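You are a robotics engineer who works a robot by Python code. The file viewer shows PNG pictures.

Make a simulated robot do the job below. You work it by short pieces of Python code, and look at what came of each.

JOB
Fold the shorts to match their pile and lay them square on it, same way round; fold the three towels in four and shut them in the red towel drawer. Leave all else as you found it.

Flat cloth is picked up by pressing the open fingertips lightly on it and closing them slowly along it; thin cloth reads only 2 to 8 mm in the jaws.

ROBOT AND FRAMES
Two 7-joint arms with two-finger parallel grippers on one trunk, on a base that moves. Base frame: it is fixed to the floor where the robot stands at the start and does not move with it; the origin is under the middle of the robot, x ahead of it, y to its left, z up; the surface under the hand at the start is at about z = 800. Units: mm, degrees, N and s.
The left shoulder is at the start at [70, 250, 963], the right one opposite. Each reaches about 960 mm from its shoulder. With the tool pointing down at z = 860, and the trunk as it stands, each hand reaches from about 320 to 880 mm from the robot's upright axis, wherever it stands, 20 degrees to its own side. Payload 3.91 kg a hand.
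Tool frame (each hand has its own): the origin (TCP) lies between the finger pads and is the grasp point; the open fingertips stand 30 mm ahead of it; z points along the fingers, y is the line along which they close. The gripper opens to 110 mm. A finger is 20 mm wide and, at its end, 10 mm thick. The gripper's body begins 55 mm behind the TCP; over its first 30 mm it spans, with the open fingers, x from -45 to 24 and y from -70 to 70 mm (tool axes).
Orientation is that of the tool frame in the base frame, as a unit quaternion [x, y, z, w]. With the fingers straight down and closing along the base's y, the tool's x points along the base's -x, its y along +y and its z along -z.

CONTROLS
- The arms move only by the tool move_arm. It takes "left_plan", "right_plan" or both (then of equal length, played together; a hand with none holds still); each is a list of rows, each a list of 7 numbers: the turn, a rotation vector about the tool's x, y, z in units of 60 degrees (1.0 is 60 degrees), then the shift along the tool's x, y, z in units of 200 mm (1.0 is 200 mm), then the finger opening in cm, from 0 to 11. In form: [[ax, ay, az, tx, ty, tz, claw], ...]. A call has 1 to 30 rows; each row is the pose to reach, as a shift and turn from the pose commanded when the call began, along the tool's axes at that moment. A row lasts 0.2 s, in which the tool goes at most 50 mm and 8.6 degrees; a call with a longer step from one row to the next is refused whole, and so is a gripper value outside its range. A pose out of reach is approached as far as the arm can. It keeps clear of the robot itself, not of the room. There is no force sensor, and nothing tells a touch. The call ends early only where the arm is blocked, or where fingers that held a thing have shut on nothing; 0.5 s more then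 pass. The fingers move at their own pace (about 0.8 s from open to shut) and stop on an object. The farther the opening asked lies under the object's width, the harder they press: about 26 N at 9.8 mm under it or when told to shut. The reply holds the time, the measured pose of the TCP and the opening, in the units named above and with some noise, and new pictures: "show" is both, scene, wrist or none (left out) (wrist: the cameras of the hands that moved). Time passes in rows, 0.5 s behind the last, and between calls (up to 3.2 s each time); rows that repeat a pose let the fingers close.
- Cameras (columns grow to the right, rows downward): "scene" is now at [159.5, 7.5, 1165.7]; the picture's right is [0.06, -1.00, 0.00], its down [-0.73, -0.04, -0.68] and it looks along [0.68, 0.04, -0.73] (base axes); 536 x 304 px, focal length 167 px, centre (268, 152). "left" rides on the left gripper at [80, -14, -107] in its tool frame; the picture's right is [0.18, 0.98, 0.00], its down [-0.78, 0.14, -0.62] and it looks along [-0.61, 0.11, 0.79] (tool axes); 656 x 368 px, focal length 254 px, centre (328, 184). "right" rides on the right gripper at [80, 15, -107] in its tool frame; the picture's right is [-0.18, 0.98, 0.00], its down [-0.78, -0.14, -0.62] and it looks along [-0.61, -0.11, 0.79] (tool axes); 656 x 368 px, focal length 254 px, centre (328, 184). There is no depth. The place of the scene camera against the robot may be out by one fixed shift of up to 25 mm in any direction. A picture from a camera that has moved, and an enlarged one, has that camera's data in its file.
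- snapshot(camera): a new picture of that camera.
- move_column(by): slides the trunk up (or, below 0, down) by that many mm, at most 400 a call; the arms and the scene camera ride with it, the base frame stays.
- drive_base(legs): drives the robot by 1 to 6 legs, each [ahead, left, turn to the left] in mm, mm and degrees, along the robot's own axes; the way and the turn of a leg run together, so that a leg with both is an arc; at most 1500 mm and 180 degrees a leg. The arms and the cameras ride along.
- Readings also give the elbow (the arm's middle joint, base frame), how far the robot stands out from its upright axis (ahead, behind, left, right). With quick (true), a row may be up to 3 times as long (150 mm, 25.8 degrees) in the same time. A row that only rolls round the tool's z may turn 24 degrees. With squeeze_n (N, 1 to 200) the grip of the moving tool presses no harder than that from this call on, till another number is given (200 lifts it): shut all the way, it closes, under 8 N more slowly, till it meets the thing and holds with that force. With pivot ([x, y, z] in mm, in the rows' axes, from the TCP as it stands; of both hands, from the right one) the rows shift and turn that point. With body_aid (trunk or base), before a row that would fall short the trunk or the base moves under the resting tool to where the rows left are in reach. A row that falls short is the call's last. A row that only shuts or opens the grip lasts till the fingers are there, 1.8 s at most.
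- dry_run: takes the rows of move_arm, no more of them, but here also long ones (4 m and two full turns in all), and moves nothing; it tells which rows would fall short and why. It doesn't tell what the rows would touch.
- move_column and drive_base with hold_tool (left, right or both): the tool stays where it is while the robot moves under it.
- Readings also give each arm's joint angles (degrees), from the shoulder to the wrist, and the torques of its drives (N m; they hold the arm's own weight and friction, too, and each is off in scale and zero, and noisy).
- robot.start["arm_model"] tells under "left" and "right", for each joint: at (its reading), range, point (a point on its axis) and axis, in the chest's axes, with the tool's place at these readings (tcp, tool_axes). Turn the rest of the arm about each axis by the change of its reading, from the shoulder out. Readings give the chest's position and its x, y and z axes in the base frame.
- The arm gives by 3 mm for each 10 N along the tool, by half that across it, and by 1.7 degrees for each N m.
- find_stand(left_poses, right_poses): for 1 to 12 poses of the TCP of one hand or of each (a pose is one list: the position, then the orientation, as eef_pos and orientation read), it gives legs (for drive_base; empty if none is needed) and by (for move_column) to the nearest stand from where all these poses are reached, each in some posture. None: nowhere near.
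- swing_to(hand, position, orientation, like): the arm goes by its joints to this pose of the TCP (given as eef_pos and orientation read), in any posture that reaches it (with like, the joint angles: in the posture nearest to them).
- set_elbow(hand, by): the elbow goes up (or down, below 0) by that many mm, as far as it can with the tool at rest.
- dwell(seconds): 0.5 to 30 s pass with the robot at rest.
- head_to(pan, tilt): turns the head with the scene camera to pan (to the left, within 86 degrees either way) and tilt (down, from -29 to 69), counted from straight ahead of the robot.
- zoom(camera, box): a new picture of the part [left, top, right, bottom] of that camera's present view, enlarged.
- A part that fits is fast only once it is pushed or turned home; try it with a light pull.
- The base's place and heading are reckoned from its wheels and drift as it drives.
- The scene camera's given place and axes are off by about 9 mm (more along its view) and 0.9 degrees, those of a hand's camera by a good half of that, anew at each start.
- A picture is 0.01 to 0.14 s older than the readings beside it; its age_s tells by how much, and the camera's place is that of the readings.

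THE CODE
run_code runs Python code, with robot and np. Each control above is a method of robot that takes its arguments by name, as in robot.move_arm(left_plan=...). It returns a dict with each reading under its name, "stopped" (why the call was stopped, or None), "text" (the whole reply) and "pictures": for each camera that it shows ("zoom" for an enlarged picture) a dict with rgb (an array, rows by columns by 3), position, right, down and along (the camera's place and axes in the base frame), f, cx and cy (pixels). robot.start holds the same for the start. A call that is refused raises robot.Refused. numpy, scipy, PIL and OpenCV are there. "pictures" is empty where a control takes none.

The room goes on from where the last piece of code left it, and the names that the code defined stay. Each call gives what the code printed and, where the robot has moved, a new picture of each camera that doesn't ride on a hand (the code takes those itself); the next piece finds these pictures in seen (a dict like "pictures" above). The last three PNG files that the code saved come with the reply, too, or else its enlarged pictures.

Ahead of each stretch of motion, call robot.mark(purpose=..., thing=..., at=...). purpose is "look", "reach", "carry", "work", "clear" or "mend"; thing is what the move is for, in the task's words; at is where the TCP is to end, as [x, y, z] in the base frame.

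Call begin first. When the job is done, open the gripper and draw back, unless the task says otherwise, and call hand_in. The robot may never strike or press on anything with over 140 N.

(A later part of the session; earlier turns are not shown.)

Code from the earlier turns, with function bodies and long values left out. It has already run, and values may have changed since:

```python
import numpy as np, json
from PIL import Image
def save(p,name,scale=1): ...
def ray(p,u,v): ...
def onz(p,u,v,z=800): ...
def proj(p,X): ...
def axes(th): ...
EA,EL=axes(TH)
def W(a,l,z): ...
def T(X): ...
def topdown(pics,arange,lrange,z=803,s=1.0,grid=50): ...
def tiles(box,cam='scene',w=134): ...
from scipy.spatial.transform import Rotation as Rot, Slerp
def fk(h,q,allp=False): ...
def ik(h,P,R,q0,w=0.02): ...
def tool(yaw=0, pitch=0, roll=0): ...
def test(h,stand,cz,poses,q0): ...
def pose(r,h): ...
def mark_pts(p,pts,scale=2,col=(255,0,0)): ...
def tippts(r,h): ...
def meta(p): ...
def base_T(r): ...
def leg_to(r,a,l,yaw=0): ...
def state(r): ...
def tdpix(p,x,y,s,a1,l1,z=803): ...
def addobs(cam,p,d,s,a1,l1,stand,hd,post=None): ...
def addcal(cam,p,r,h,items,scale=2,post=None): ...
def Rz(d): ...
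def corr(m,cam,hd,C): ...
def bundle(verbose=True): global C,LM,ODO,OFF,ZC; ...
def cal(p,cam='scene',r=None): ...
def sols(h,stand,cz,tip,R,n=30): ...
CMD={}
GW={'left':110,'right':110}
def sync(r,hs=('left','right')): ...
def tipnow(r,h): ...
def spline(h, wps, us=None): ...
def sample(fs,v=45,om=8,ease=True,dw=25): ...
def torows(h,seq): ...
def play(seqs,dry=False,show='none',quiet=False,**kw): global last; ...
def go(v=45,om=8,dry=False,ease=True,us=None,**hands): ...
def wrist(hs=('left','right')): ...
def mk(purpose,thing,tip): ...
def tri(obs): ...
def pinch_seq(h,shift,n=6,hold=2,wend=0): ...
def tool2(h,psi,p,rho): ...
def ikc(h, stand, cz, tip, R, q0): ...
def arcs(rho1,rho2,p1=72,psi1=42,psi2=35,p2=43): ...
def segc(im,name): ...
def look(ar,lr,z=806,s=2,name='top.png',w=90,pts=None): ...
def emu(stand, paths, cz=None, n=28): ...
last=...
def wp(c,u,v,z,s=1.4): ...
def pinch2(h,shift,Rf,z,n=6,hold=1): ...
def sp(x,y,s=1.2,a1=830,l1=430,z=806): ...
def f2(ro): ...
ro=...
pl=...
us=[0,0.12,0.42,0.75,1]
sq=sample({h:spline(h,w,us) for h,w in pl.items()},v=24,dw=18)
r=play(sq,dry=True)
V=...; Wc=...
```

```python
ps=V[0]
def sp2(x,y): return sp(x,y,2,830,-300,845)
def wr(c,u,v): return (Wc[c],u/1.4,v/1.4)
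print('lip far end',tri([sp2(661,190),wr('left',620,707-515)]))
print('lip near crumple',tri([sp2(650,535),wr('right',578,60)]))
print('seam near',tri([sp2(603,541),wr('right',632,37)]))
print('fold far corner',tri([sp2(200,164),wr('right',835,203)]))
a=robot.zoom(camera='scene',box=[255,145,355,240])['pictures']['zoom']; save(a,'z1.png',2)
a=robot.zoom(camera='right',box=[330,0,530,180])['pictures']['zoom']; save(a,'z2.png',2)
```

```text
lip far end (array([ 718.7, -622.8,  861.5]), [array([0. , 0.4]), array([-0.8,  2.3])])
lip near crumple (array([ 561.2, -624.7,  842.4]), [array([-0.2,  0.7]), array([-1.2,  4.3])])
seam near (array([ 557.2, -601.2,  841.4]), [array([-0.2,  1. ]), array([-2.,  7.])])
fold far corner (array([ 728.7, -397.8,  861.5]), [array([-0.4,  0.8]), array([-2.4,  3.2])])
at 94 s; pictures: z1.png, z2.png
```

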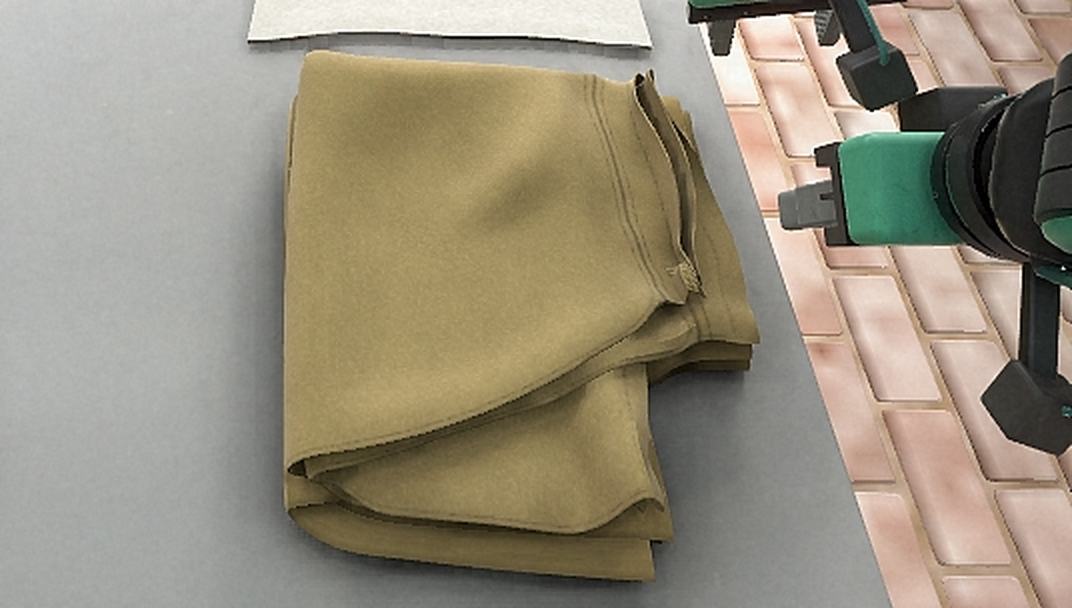

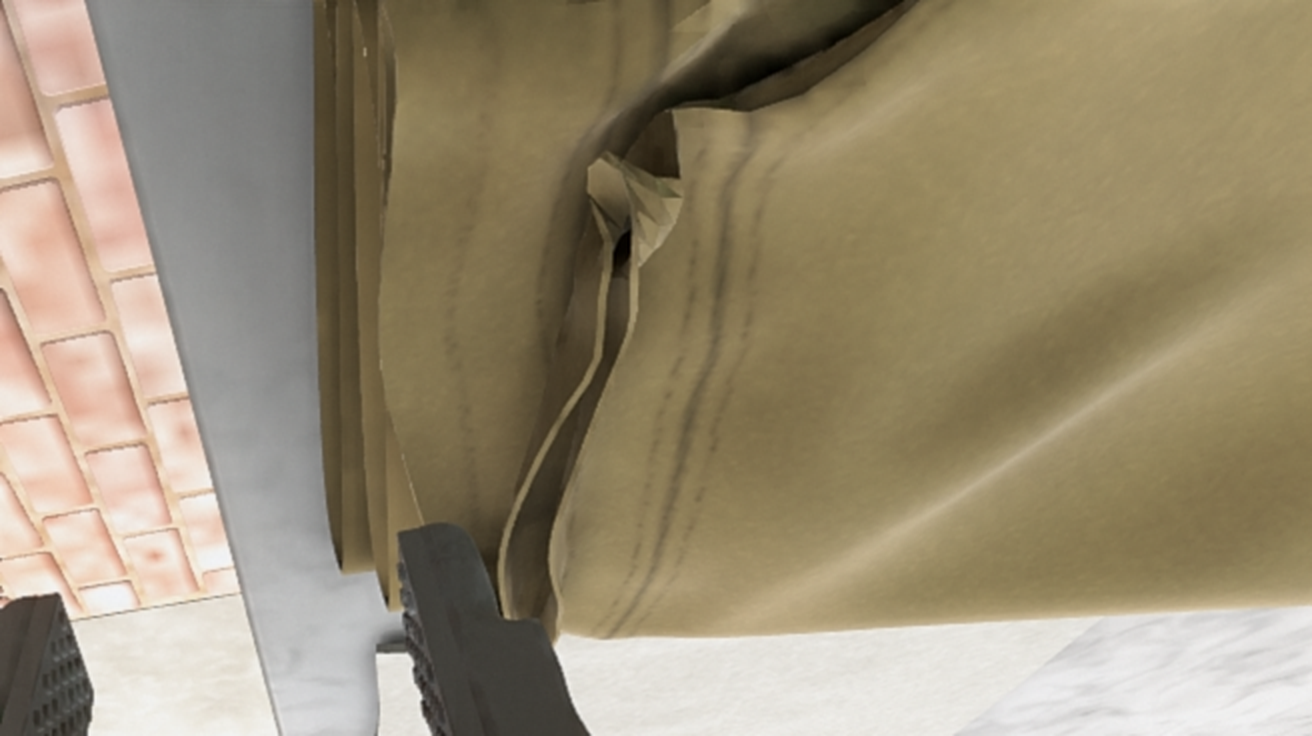

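```python
def Ry(d): return Rot.from_euler('y',-d,degrees=True).as_matrix()
def side(h,tilt=0,inw=6):
    # fingers close along 'ahead'; tilt>0: fingers point ahead; inw: fingers point toward the other hand
    return Ry(tilt)@tool(90 if h=='left' else -90,-inw)
print('white corners',T(onz(*sp2(111,144),803)),T(onz(*sp2(672,150),803)),T(onz(*sp2(300,127),803)))
mk('reach','the white towel',(817,-630,797))
pl=dict(left=[((760,-520,925),tool(30,10,-8),55),((815,-378,885),side('left',1),55)],right=[((660,-680,930),tool(-30,18,0),55),((815,-628,885),side('right',1),55)])
us=[0,0.45,1]
r=go(dry=True,us=us,**pl)
if 'every row' in r['text']:
    go(us=us,**pl)
    Wc=wrist()
    Image.fromarray(np.hstack([topdown(Wc['left'],(720,920),(-480,-280),z=802,s=3,grid=20),topdown(Wc['right'],(720,920),(-730,-530),z=802,s=3,grid=20)])).save('top.png')
    Image.fromarray(np.vstack([mark_pts(Wc[c],[],1.4) for c in ['right','left']])).save('z3.png')
```

```text
white corners [ 795.6 -353.3  803. ] [ 792.3 -655.1  803. ] [ 804.7 -455.   803. ]
14 rows; every row is in reach
t 97.5 stopped None base [  97.4 -370.4   -0.6] chest z 1209.4
left tip [ 815.2 -377.3  885.1] z [  2. -11. -99.] y [-100.   -0.   -2.] w 53.5 q [  87.    9. -103.   61.  -83.   72.  -39.] tau [29.4 -0.9  7.8 -2.6 -0.1 -0.2 -0. ]
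right tip [ 814.5 -627.5  884. ] z [  2.  11. -99.] y [100.  -0.   2.] w 55.7 q [ 79.  36. -87.  72. -93.  79. -56.] tau [19.2  1.3  6.5  1.9  0.3 -0.1  0. ]
left off cmd [0.2 0.7 0.1]
right off cmd [-0.5  0.5 -1. ]
at 97 s; pictures: scene, top.png, z3.png
```

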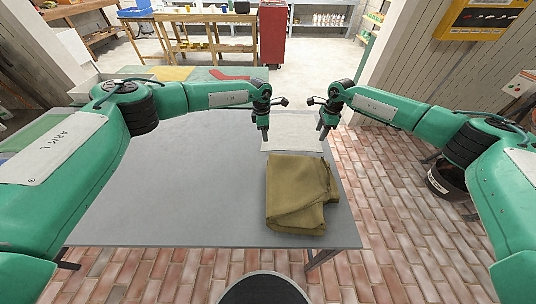

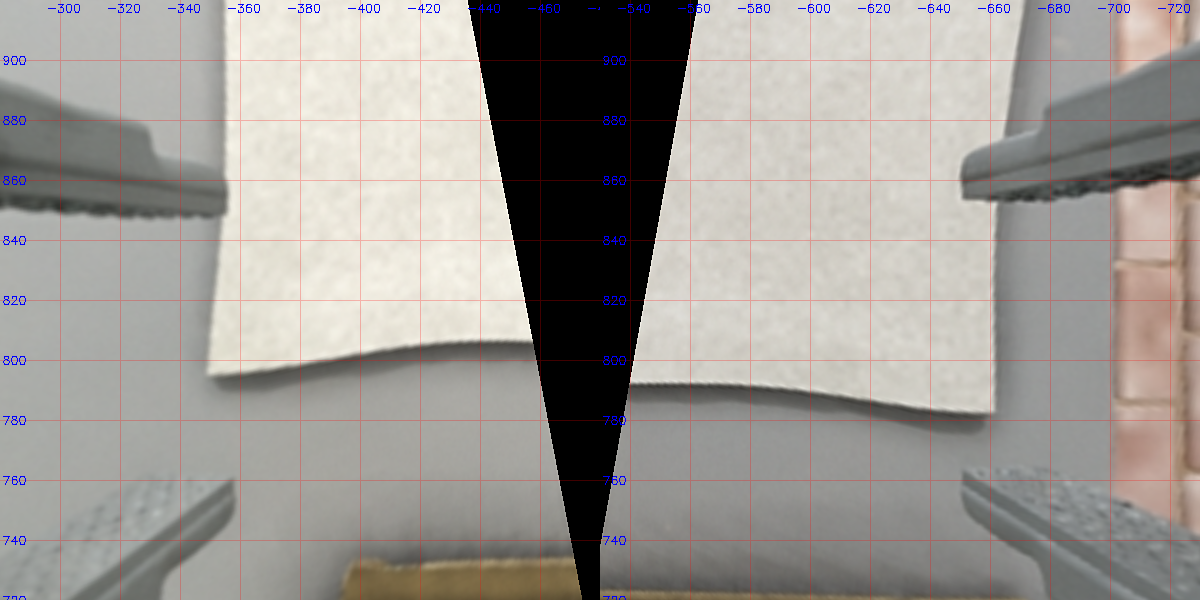

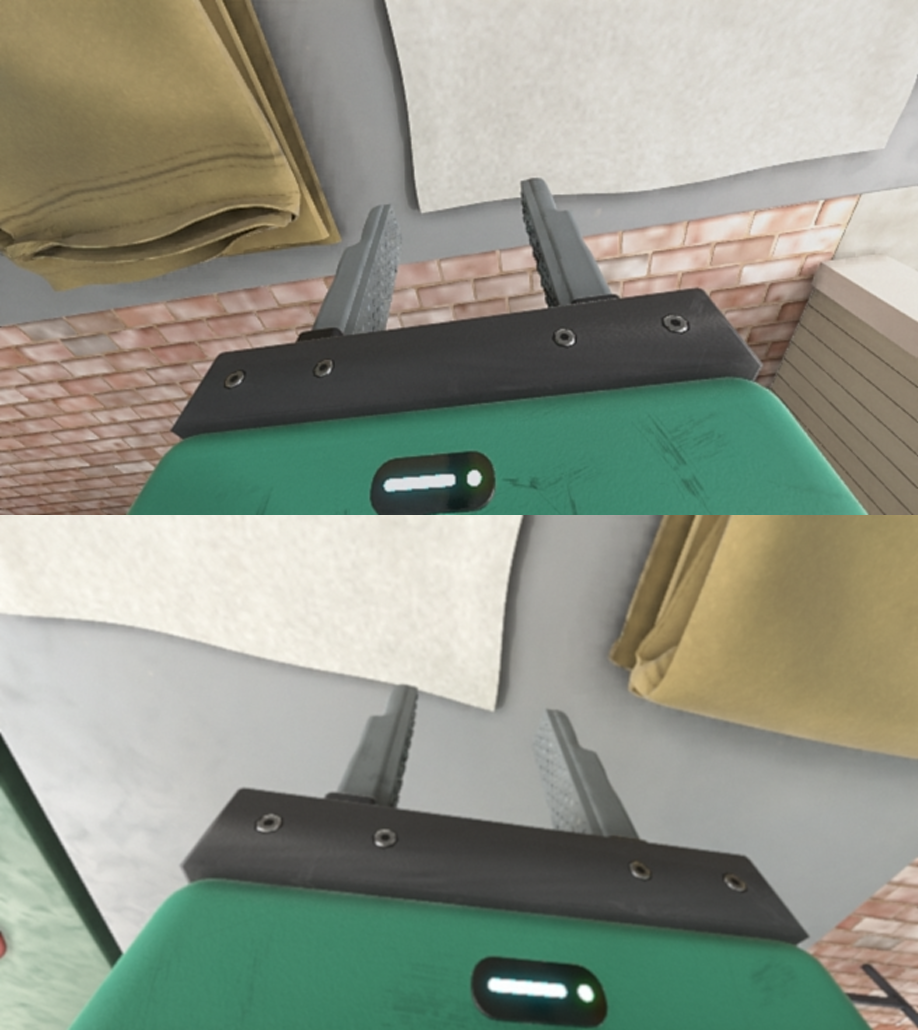

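```python
def scoop(h,tip,dirn,Rf,w=55,n=6,zc=796.5,hover=818):
    # come down at tip, then close with the inner finger still (the hand shifts along dirn)
    t=np.array([tip[0],tip[1],zc]); d=np.array(dirn,float)*(w/2-3)
    s=[(t+d*i/n,Rf(i/n),w*(1-i/n)) for i in range(1,n+1)]
    return [((tip[0],tip[1],hover),Rf(0),w),(t,Rf(0),w)],s+[s[-1]]
def grab(spec,v=28,dry=False):
    down={h:s[0] for h,s in spec.items()}
    sq=sample({h:spline(h,w) for h,w in down.items()},v=v)
    for h in sq: sq[h]=sq[h]+spec[h][1]
    r=play(sq,dry=True)
    if 'every row' in r['text'] and not dry: return play(sq)
def wz(hs=('right','left'),name='z3.png'):
    ims=[robot.zoom(camera=c,box=[210,65,450,199])['pictures']['zoom'] for c in hs]
    Image.fromarray(np.vstack([mark_pts(i,[],1.3) for i in ims])).save(name)
state(last)
mk('reach','the white towel',(805,-636,797))
grab({'left':scoop('left',(818,-374),(1,0,0),lambda u:side('left',1+1.5*u*u)),'right':scoop('right',(805,-636),(1,0,0),lambda u:side('right',1+1.5*u*u))})
wz()
```

```text
t 97.5 stopped None base [  97.4 -370.4   -0.6] chest z 1209.4
left tip [ 815.2 -377.3  885.1] z [  2. -11. -99.] y [-100.   -0.   -2.] w 53.5 q [  87.    9. -103.   61.  -83.   72.  -39.] tau [29.4 -0.9  7.8 -2.6 -0.1 -0.2 -0. ]
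right tip [ 814.5 -627.5  884. ] z [  2.  11. -99.] y [100.  -0.   2.] w 55.7 q [ 79.  36. -87.  72. -93.  79. -56.] tau [19.2  1.3  6.5  1.9  0.3 -0.1  0. ]
12 rows; every row is in reach
t 100.1 stopped None base [  97.4 -370.4   -0.6] chest z 1209.6
left tip [ 842.3 -373.   800.4] z [  4. -11. -99.] y [-100.    0.   -4.] w 4.6 q [  79.    4. -104.   46.  -85.   66.  -47.] tau [24.4 -0.6  4.  -2.  -0.3 -0.3  0. ]
right tip [ 828.4 -635.   800.6] z [  5.  11. -99.] y [100.  -0.   5.] w 6.2 q [ 73.  33. -88.  63. -96.  71. -61.] tau [15.5  2.4  3.5  1.2 -0.4 -0.4  0.1]
left off cmd [-0.2  1.   3.9]
right off cmd [-1.1  1.   4.1]
at 100 s; pictures: scene, z3.png
```

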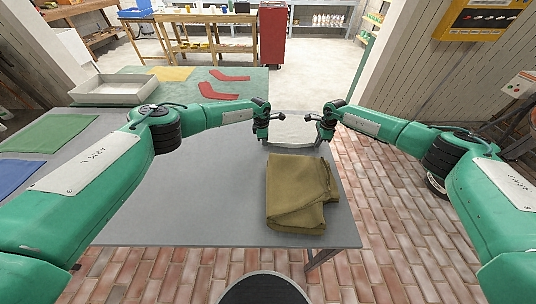

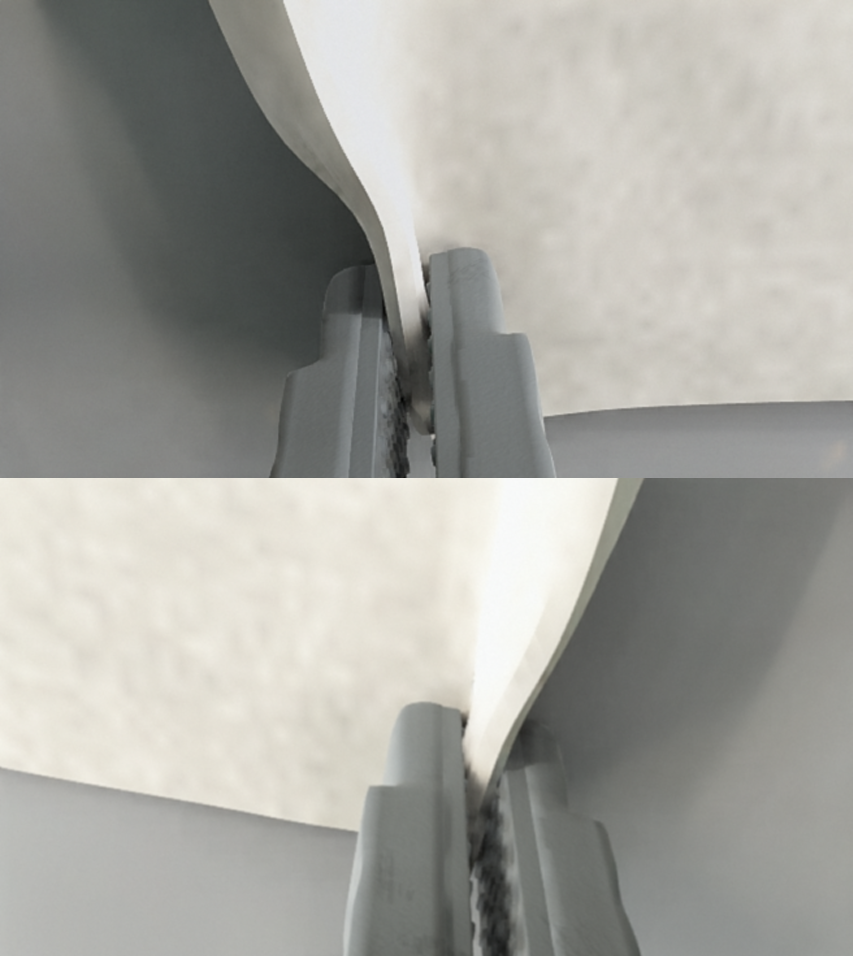

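```python
mk('carry','the white towel',(815,-636,1120))
pl=dict(left=[((850,-373,850),side('left',2),0),((860,-373,990),side('left',4),0),((828,-373,1120),side('left',4),0)],right=[((837,-637,850),side('right',2),0),((848,-637,990),side('right',4),0),((817,-637,1120),side('right',4),0)])
r=go(dry=True,**pl)
if 'every row' in r['text']:
    go(v=42,**pl)
    b=robot.zoom(camera='scene',box=[230,40,390,170])['pictures']['zoom']; save(b,'z1.png',2)
```

```text
9 rows; every row is in reach
t 103.2 stopped None base [  97.4 -370.4   -0.6] chest z 1208.5
left tip [ 828.  -372.7 1120.1] z [  7. -10. -99.] y [-100.    0.   -7.] w 4.6 q [105.  10. -96.  60. -75.  87. -40.] tau [28.4  1.3  7.9 -3.7 -0.3 -0.1  0. ]
right tip [ 815.5 -637.5 1119.8] z [  7.  11. -99.] y [100.  -0.   7.] w 5.9 q [ 96.  38. -80.  73. -87.  98. -54.] tau [19.9  0.6  6.3  0.8 -0.1 -0.1  0.1]
left off cmd [-0.   0.3  0.1]
right off cmd [-1.5 -0.5 -0.2]
at 103 s; pictures: scene, z1.png
```

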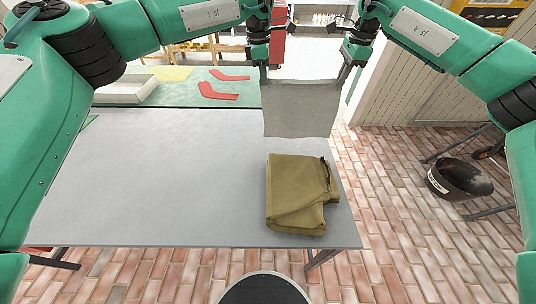

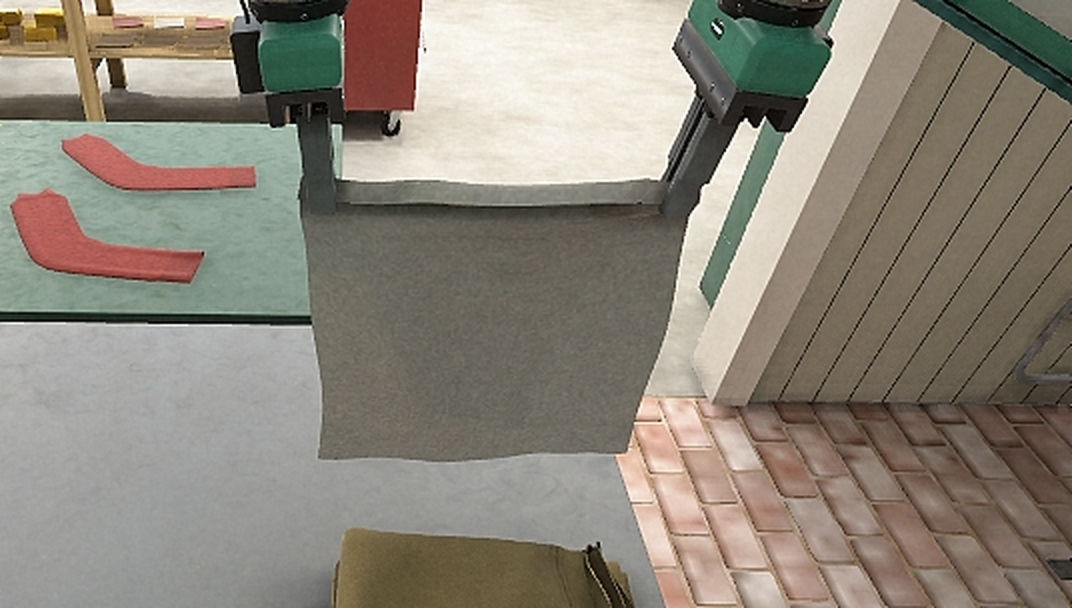

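```python
def ona(p,u,v,a):
    o,d=ray(p,u,v); return T(o+d*(a-o@EA)/(d@EA))
bc=cal(b); print('bottom',ona(bc,319/2,458/2,828),ona(bc,628/2,451/2,828),'tips',ona(bc,318/2,214/2,818),ona(bc,675/2,219/2,818))
mk('carry','the white towel',(790,75,1120))
last=r=robot.drive_base(legs=[leg_to(last,70,345,0)]); state(r); sync(r)
V=look((350,1150),(-100,1000),z=802,s=1.2,w=134)
```

```text
bottom [ 828.  -368.5  859.4] [ 828.  -673.1  873.4] tips [ 818.  -369.5 1117.3] [ 818.  -634.6 1117.3]
t 107.6 stopped None base [ 66.5 344.8  -0.6] chest z 1208.4
left tip [ 796.9  337.8 1119.7] z [  7. -10. -99.] y [-100.    0.   -7.] w 4.6 q [105.   9. -96.  59. -75.  87. -40.] tau [29.4  1.7  7.5 -4.1 -0.3  0.1  0.1]
right tip [ 785.7   73.5 1118.9] z [  7.  11. -99.] y [100.  -0.   7.] w 5.9 q [ 96.  37. -80.  73. -87.  98. -54.] tau [19.6  0.4  6.5  0.9 -0.1 -0.1  0.1]
at 108 s; pictures: scene, top.png
```

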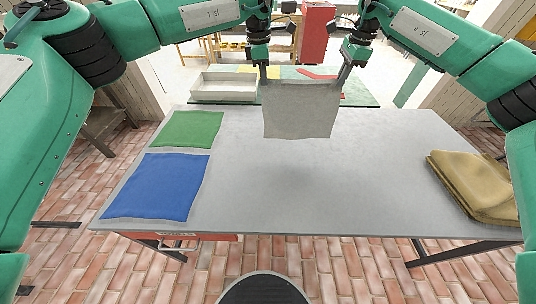

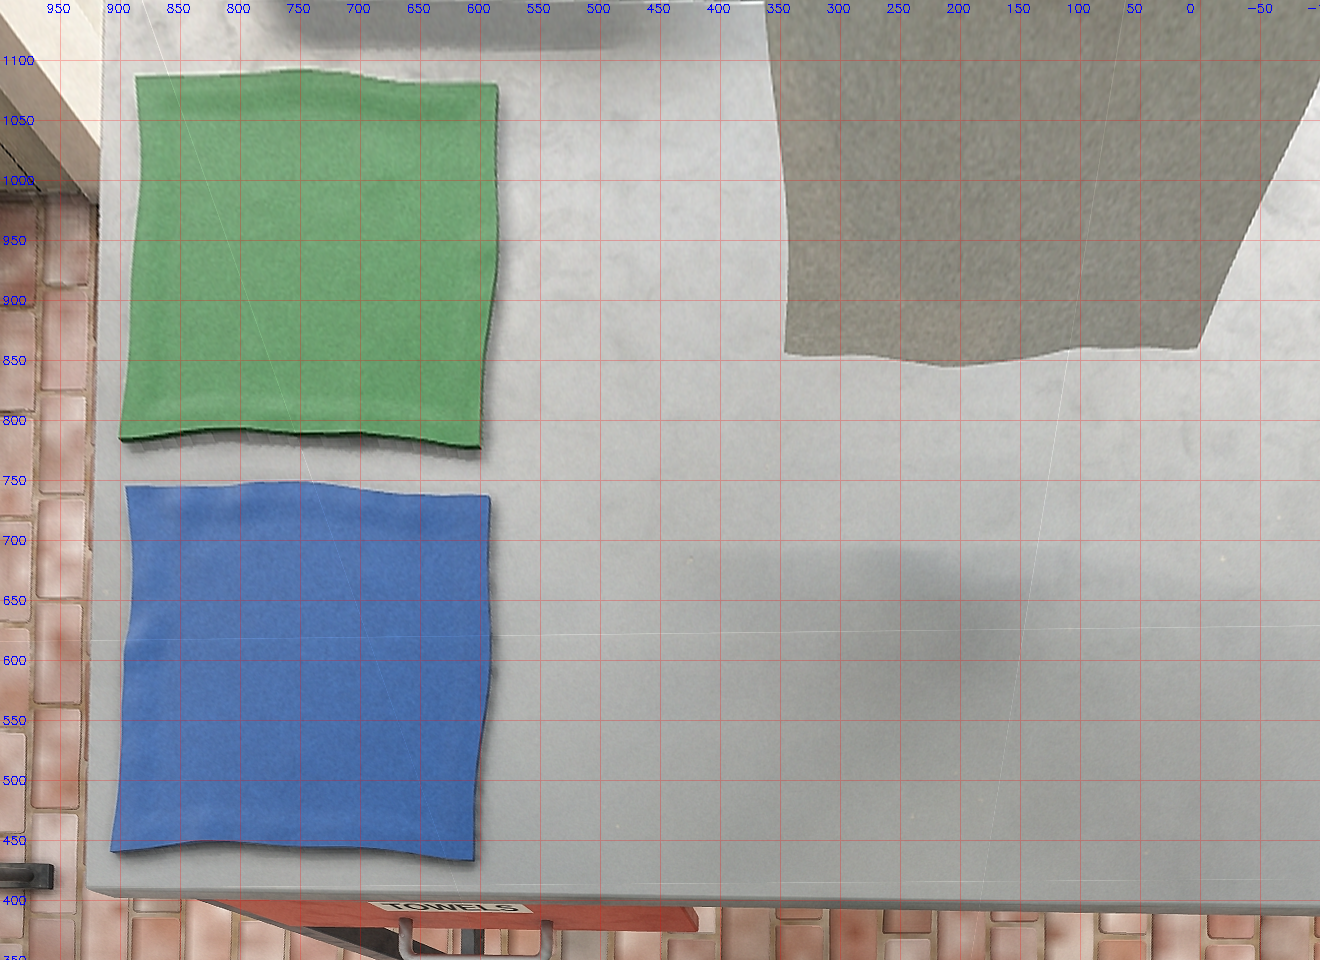

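```python
def two(pts,ll,lr,da=11,w=0):
    return dict(left=[((a+da/2,ll,z),side('left',t),w) for a,z,t in pts],right=[((a-da/2,lr,z),side('right',t),w) for a,z,t in pts])
mk('work','the white towel',(640,73,898))
pl=two([(560,1100,4),(472,1072,4),(480,1050,4),(530,1010,4),(645,898,6)],338,73)
r=go(dry=True,v=34,**pl)
if 'every row' in r['text']:
    s1=sample({h:spline(h,w[:2]) for h,w in pl.items()},v=42); keep=dict(CMD)
    for h in s1: CMD[h]=s1[h][-1][:2]
    s2=sample({h:spline(h,w[2:]) for h,w in pl.items()},v=28); CMD.update(keep)
    play({h:s1[h]+s2[h] for h in s1})
    V=look((400,800),(-20,440),z=802,s=2)
    b=robot.zoom(camera='scene',box=[215,130,375,240])['pictures']['zoom']; save(b,'z1.png',2)
```

```text
19 rows; every row is in reach
t 113.3 stopped None base [ 66.5 344.9  -0.6] chest z 1208.2
left tip [651.  339.3 897.1] z [ 11. -11. -99.] y [-99.  -0. -11.] w 4.6 q [  93.   20. -107.   97.  -94.   66.  -12.] tau [24.6 -0.   9.1 -2.3 -0.3  0.1 -0. ]
right tip [638.6  74.6 898.1] z [ 10.  10. -99.] y [99. -1. 10.] w 4.8 q [  78.   55.  -88.  108. -101.   76.  -37.] tau [14.3  3.4  6.6  1.6 -0.3 -0.1  0. ]
left off cmd [ 0.5  1.3 -0.9]
right off cmd [-0.9  1.6  0.1]
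at 113 s; pictures: scene, top.png, z1.png
```

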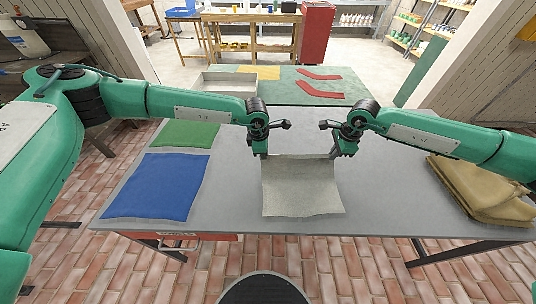

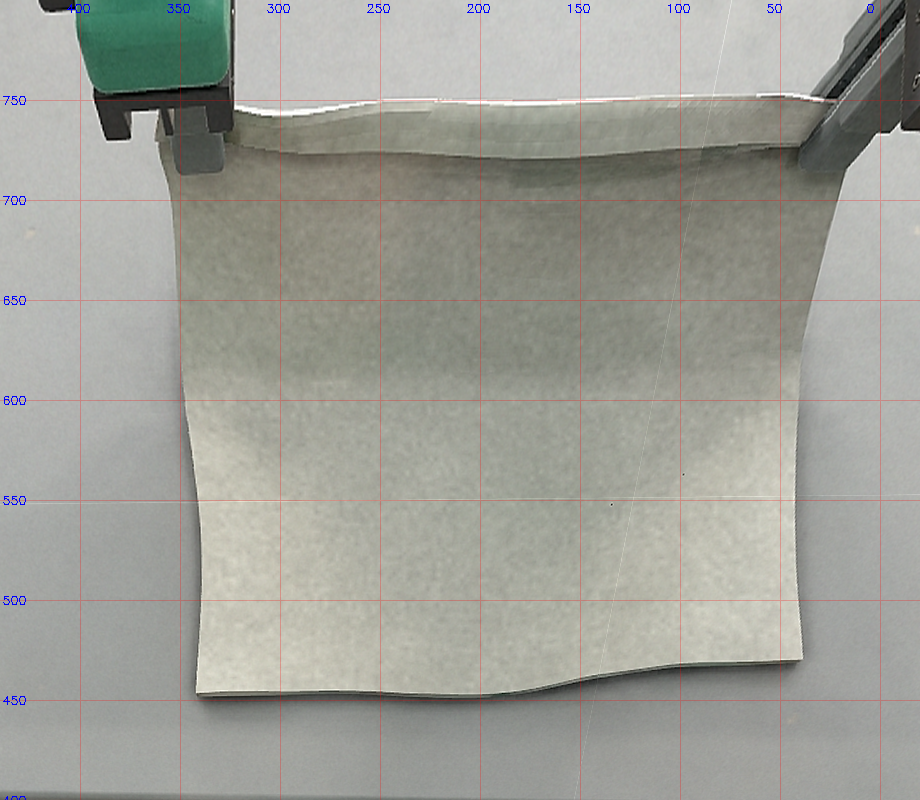

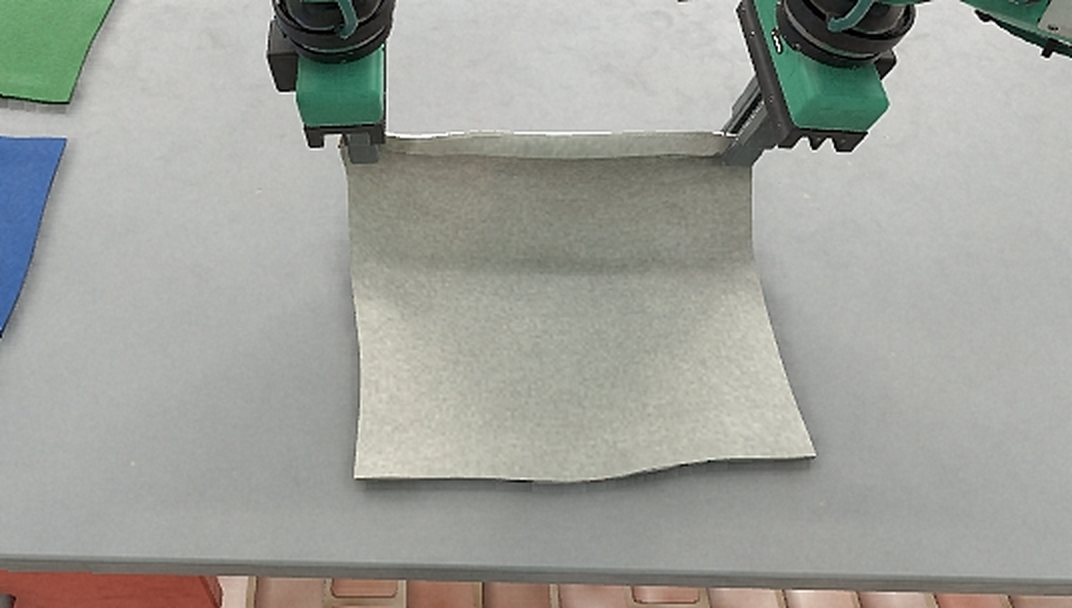

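```python
mk('work','the white towel',(503,58,817))
pl=dict(left=[((590,331,893),side('left',10),0),((530,324,858),side('left',14),0),((499,322,817),side('left',15),0)],right=[((586,66,893),side('right',10),0),((532,60,858),side('right',14),0),((503,58,817),side('right',15),0)])
r=go(dry=True,v=30,**pl)
if 'every row' in r['text']:
    go(v=28,**pl)
    V=look((400,700),(-20,440),z=805,s=2)
    Wc=wrist()
    Image.fromarray(np.vstack([mark_pts(Wc[c],[],1.4) for c in ['right','left']])).save('z3.png')
```

```text
8 rows; every row is in reach
t 115.6 stopped None base [ 66.5 344.9  -0.6] chest z 1208.9
left tip [499.3 323.  816.3] z [ 26. -11. -96.] y [-97.  -0. -26.] w 4.6 q [  86.   15. -117.  119. -125.   68.   24.] tau [20.6 -0.2  7.1  0.7 -0.3  0.4  0. ]
right tip [502.4  59.5 817. ] z [ 26.  10. -96.] y [97.  0. 26.] w 4.8 q [  64.   69.  -95.  130. -129.   63.  -21.] tau [ 9.9  6.6  5.2  3.6 -0.3  0.1  0. ]
left off cmd [ 0.3  1.  -0.7]
right off cmd [-0.6  1.5 -0. ]
at 116 s; pictures: scene, top.png, z3.png
```

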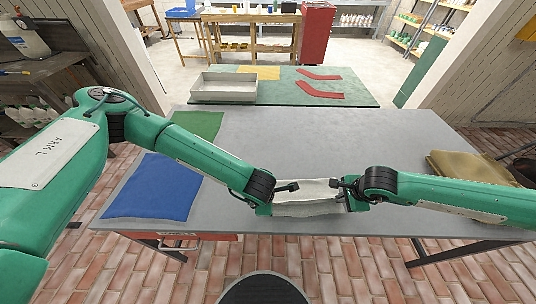

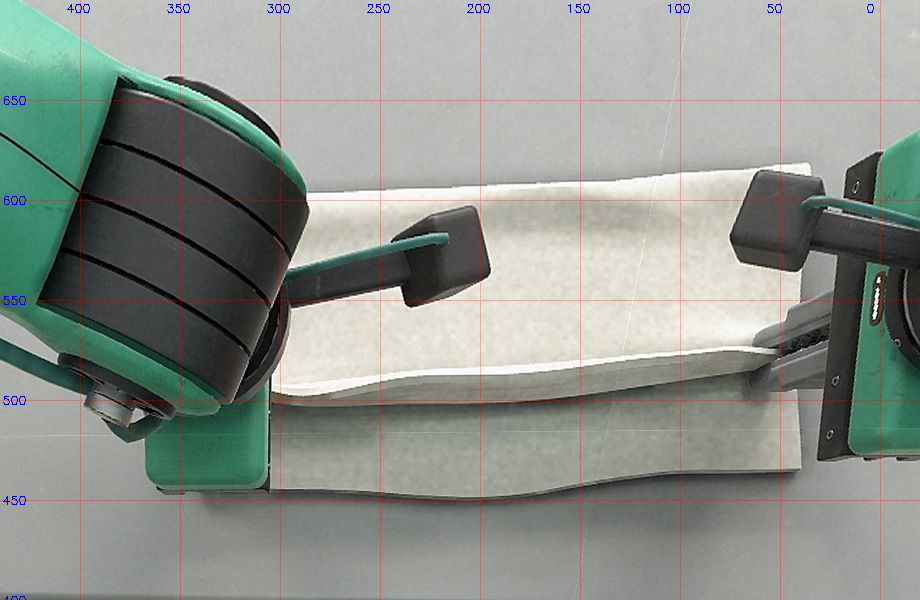

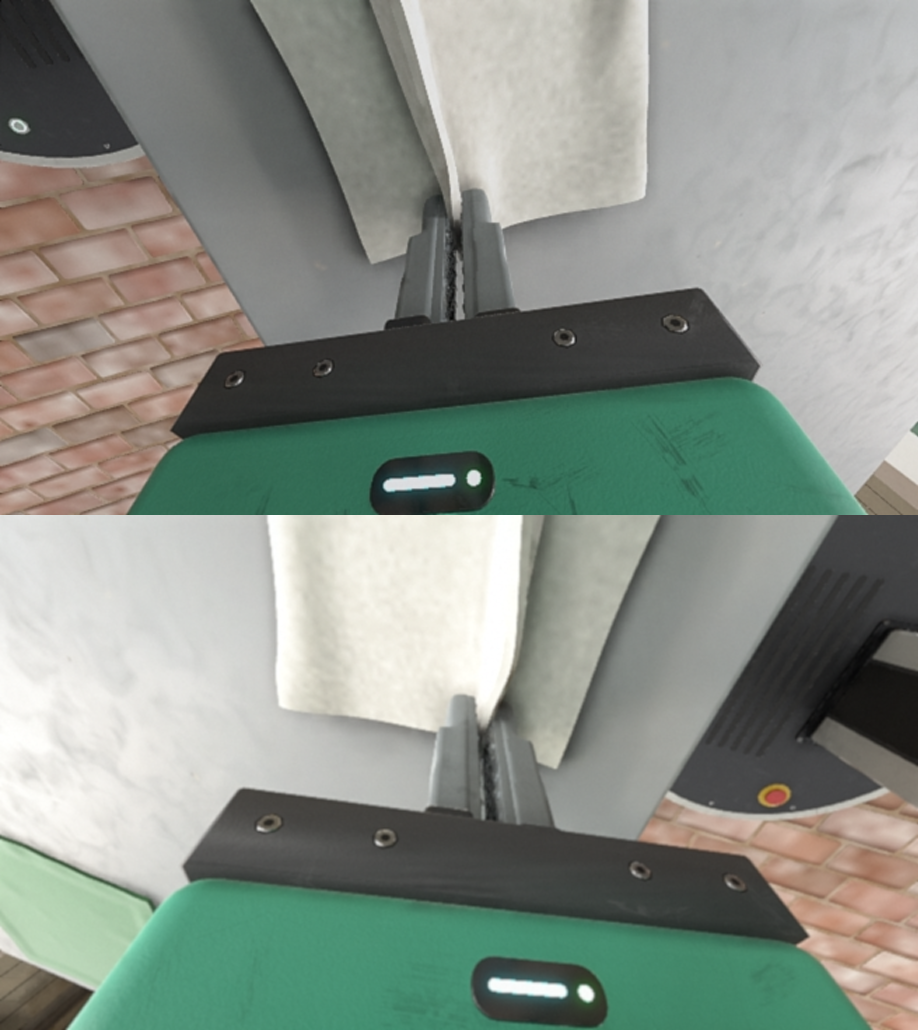

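```python
def release2(w=56,dz=3):
    pl={}
    for h in ('left','right'):
        t,R=CMD[h]; pl[h]=[(t+np.array([-22,0,dz]),R,w),(t+np.array([-30,0,55]),R,w)]
    return sample({h:spline(h,p_,[0,0.6,1]) for h,p_ in pl.items()},v=32,dw=20,ease=False)
def chain(s1,hands,**kw):
    keep=dict(CMD); kg=dict(GW)
    for h in s1: CMD[h]=(np.array(s1[h][-1][0]),s1[h][-1][1]); GW[h]=s1[h][-1][2]
    us=kw.pop('us',None)
    s2=sample({h:spline(h,w,us) for h,w in hands.items()},**kw); CMD.update(keep); GW.update(kg)
    return {h:s1[h]+s2[h] for h in s1}
mk('clear','the white towel',(473,58,875))
s1=release2(); play(s1,quiet=True)
mk('reach','the white towel',(522,318,797))
pl=dict(left=[((560,500,915),side('left',6),55),((690,600,915),side('left',1),55)],right=[((495,170,900),tool(-50,4,-2),58),((522,316,880),tool(0,4,-1.5),60)])
r=go(dry=True,us=[0,0.5,1],**pl)
if 'every row' in r['text']:
    go(us=[0,0.5,1],**pl)
    V=look((400,700),(-20,440),z=805,s=2)
    Wc=wrist(['right'])
    Image.fromarray(topdown(Wc['right'],(420,660),(180,420),z=805,s=3,grid=20)).save('top2.png')
    save(Wc['right'],'z3.png',1.4)
```

```text
13 rows; every row is in reach
t 121.7 stopped None base [ 66.5 344.9  -0.6] chest z 1209.0
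left tip [689.9 600.2 914.3] z [  2. -11. -99.] y [-100.    0.   -2.] w 57.0 q [  98.   47. -113.   96.  -82.   68.  -44.] tau [22.5 -1.9  9.2 -2.3 -0.1 -0.2  0. ]
right tip [522.6 316.9 879.5] z [   7.   -3. -100.] y [  1. 100.  -3.] w 59.2 q [  80.   23.  -97.  115. -107.   86.  -86.] tau [16.   0.3  6.   3.  -0.1 -0.2  0. ]
left off cmd [-0.1  0.2 -0.7]
right off cmd [ 0.6  0.9 -0.5]
at 122 s; pictures: scene, top.png, top2.png, z3.png
```

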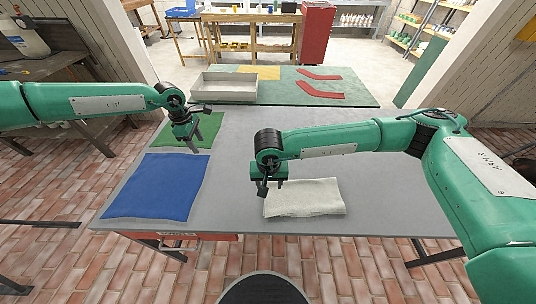

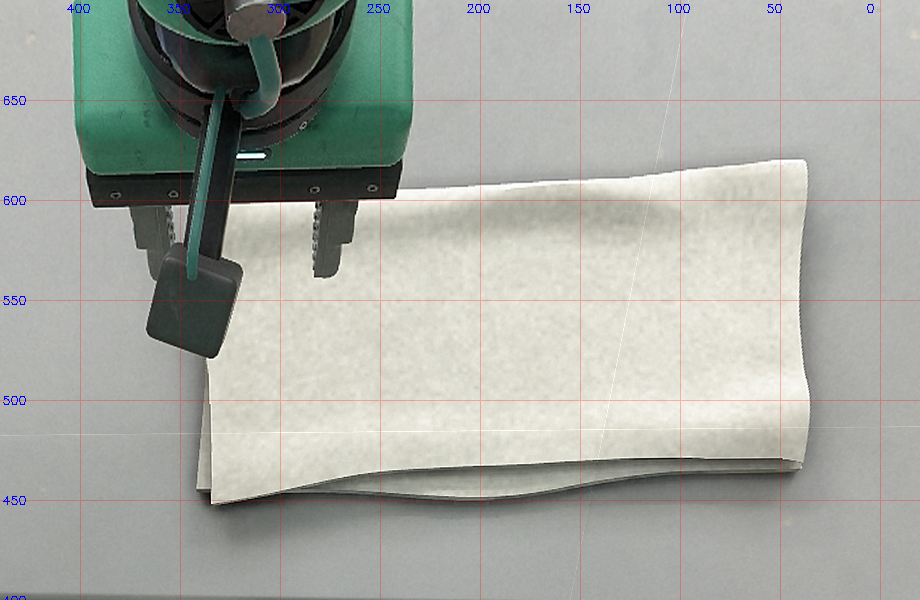

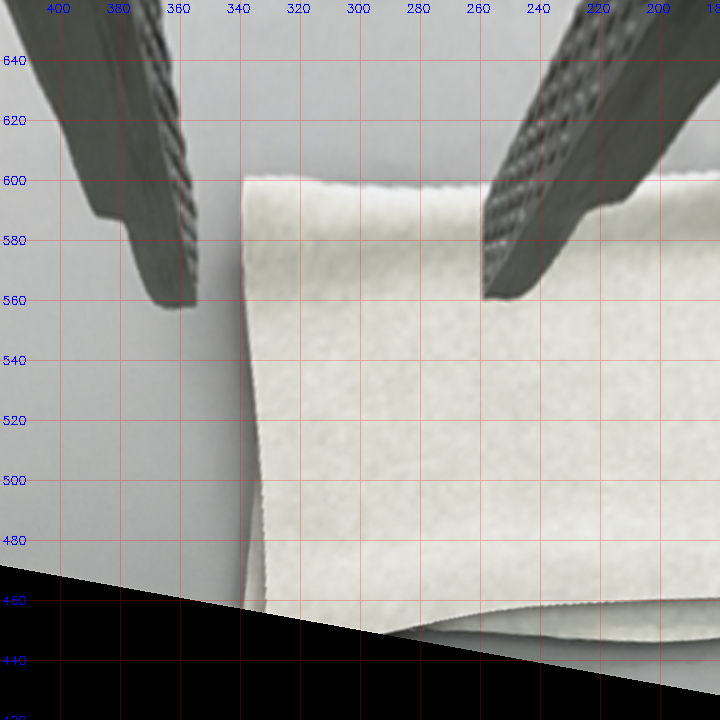

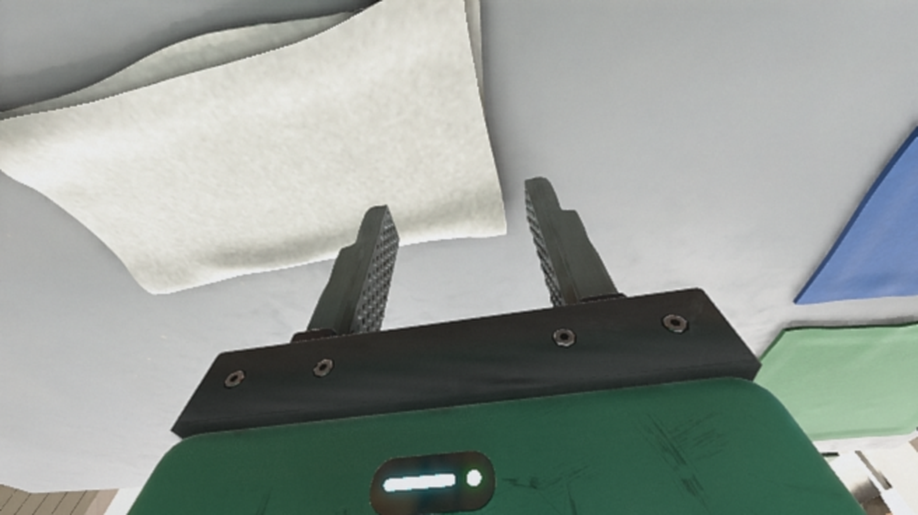

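```python
mk('reach','the white towel',(512,311,797))
grab({'right':scoop('right',(512,311),(0,-1,0),lambda u:tool(0,4,-1.2-2.5*u*u),w=60,hover=825)})
wz(['right'])
```

```text
12 rows; every row is in reach
t 124.4 stopped None base [ 66.4 345.   -0.6] chest z 1209.2
left tip [689.6 601.1 914.3] z [  2. -11. -99.] y [-100.    0.   -2.] w 57.0 q [  98.   47. -113.   95.  -82.   68.  -44.] tau [23.1 -2.2  9.3 -2.1 -0.1 -0.2  0. ]
right tip [513.1 287.6 803. ] z [   8.   -6. -100.] y [  0. 100.  -6.] w 9.7 q [  75.   25. -103.  114. -116.   82.  -87.] tau [10.3  2.9  0.9  2.   0.5  0.3  0. ]
right off cmd [1.1 3.6 6.5]
at 124 s; pictures: scene, z3.png
```

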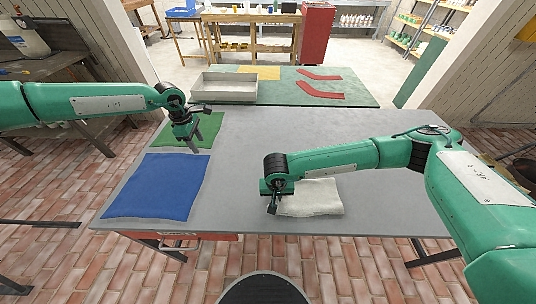

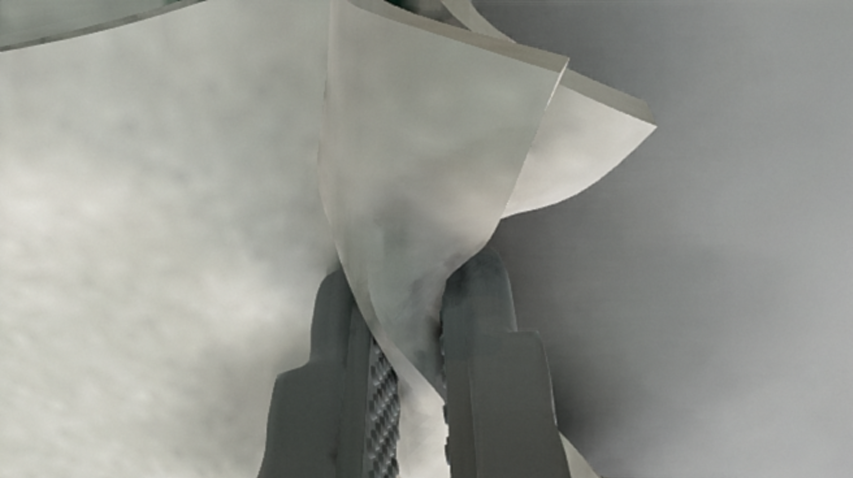

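```python
def fold2(a0,l0,a1,l1,ro=35,zend=828):
    # right hand, from the pinch at (a0,l0) over to (a1,l1)
    def P(u,z): return (a0+(a1-a0)*u,l0+(l1-l0)*u,z)
    return [(P(0.10,832),tool(0,4,-1),0),(P(0.36,878),tool(0,4,ro*0.3),0),(P(0.58,888),tool(0,4,ro*0.6),0),(P(0.82,864),tool(0,4,ro*0.9),0),(P(1,zend),tool(0,4,ro),0)]
mk('work','the white towel',(523,99,828))
pl=dict(right=fold2(512,285,523,99))
r=go(dry=True,v=28,**pl)
if 'every row' in r['text']:
    go(v=26,**pl)
    V=look((400,700),(-60,300),z=808,s=2.5)
    Wc=wrist(['right']); save(Wc['right'],'z3.png',1.6)
```

```text
11 rows; every row is in reach
t 128.0 stopped None base [ 66.5 344.9  -0.6] chest z 1209.0
left tip [690.  599.6 914.4] z [  2. -11. -99.] y [-100.    0.   -2.] w 57.0 q [  98.   47. -113.   95.  -82.   68.  -44.] tau [22.8 -1.9  9.2 -2.2 -0.  -0.2  0. ]
right tip [523.  100.7 828.2] z [  6.  57. -82.] y [-4. 82. 57.] w 8.4 q [  64.   70.  -92.  117.  -84.   44. -146.] tau [10.5  5.5  5.5  4.2  0.4 -0.5  0.1]
right off cmd [0.  1.7 0.2]
at 129 s; pictures: scene, top.png, z3.png
```

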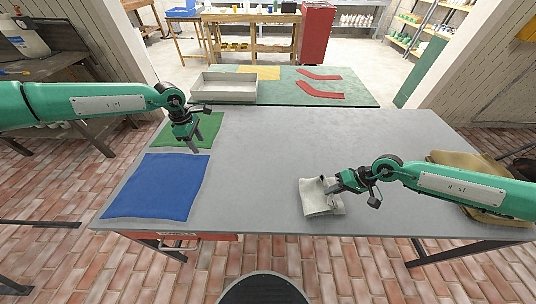

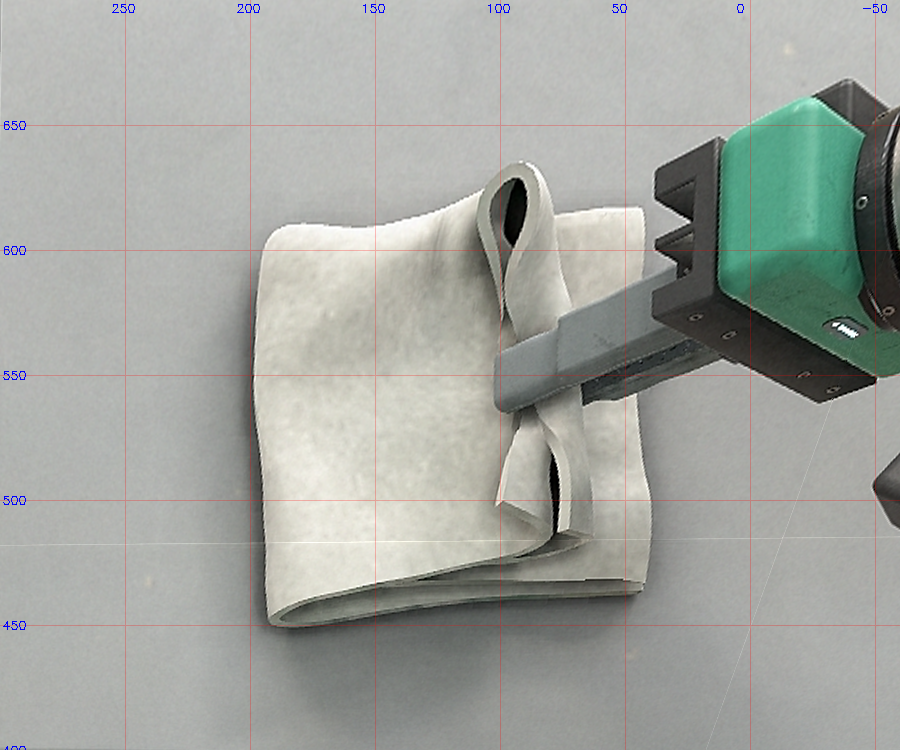

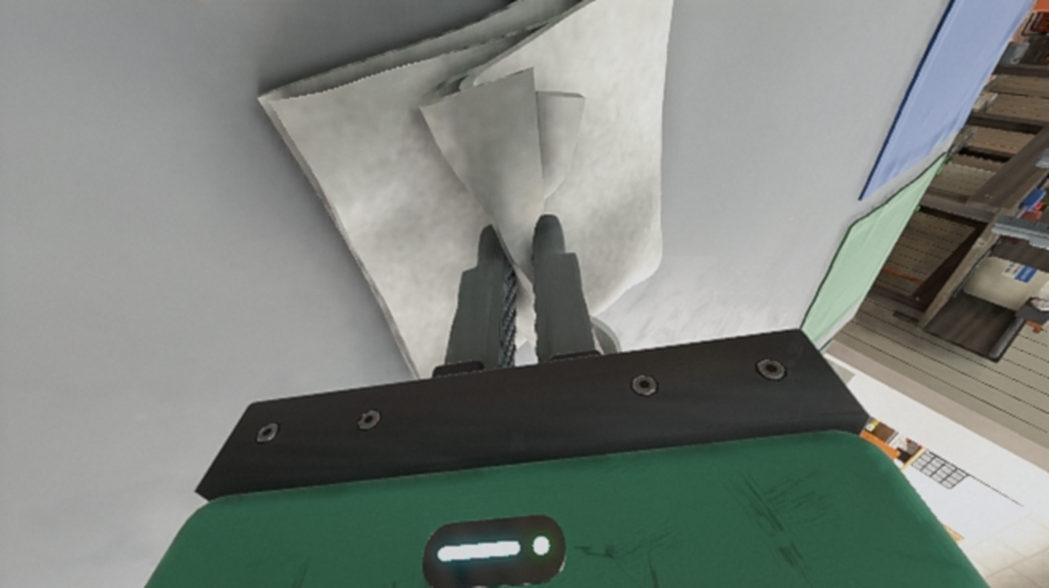

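```python
def release1(dl=-10,ro=35):
    t,R=CMD['right']
    pl=[(t+np.array([0,dl,-1]),R,0),(t+np.array([0,dl-12,2]),R,38),(t+np.array([0,dl-62,0]),tool(0,4,ro*0.6),38),(t+np.array([0,dl-80,45]),tool(0,4,ro*0.3),45)]
    return sample({'right':spline('right',pl,[0,0.1,0.35,0.72,1])},v=26,dw=19)
mk('clear','the white towel',(523,9,873))
sq=release1()
r=play(sq,dry=True)
if 'every row' in r['text']:
    play(sq)
    V=look((400,700),(-60,300),z=808,s=2.5)
    Wc=wrist(['right']); save(Wc['right'],'z3.png',1.6)
```

```text
8 rows; every row is in reach
t 131.6 stopped None base [ 66.5 344.9  -0.6] chest z 1207.8
left tip [690.  599.4 914.3] z [  2. -11. -99.] y [-100.    0.   -2.] w 57.0 q [  98.   47. -113.   95.  -82.   68.  -44.] tau [22.9 -1.8  9.3 -2.4 -0.  -0.2 -0. ]
right tip [523.1  10.5 873.1] z [  7.  18. -98.] y [-1. 98. 18.] w 44.0 q [  75.   74.  -92.  123.  -99.   67. -132.] tau [ 9.7  3.6  5.8  2.8  0.1 -0.2  0.1]
right off cmd [0.1 1.5 0.1]
at 132 s; pictures: scene, top.png, z3.png
```

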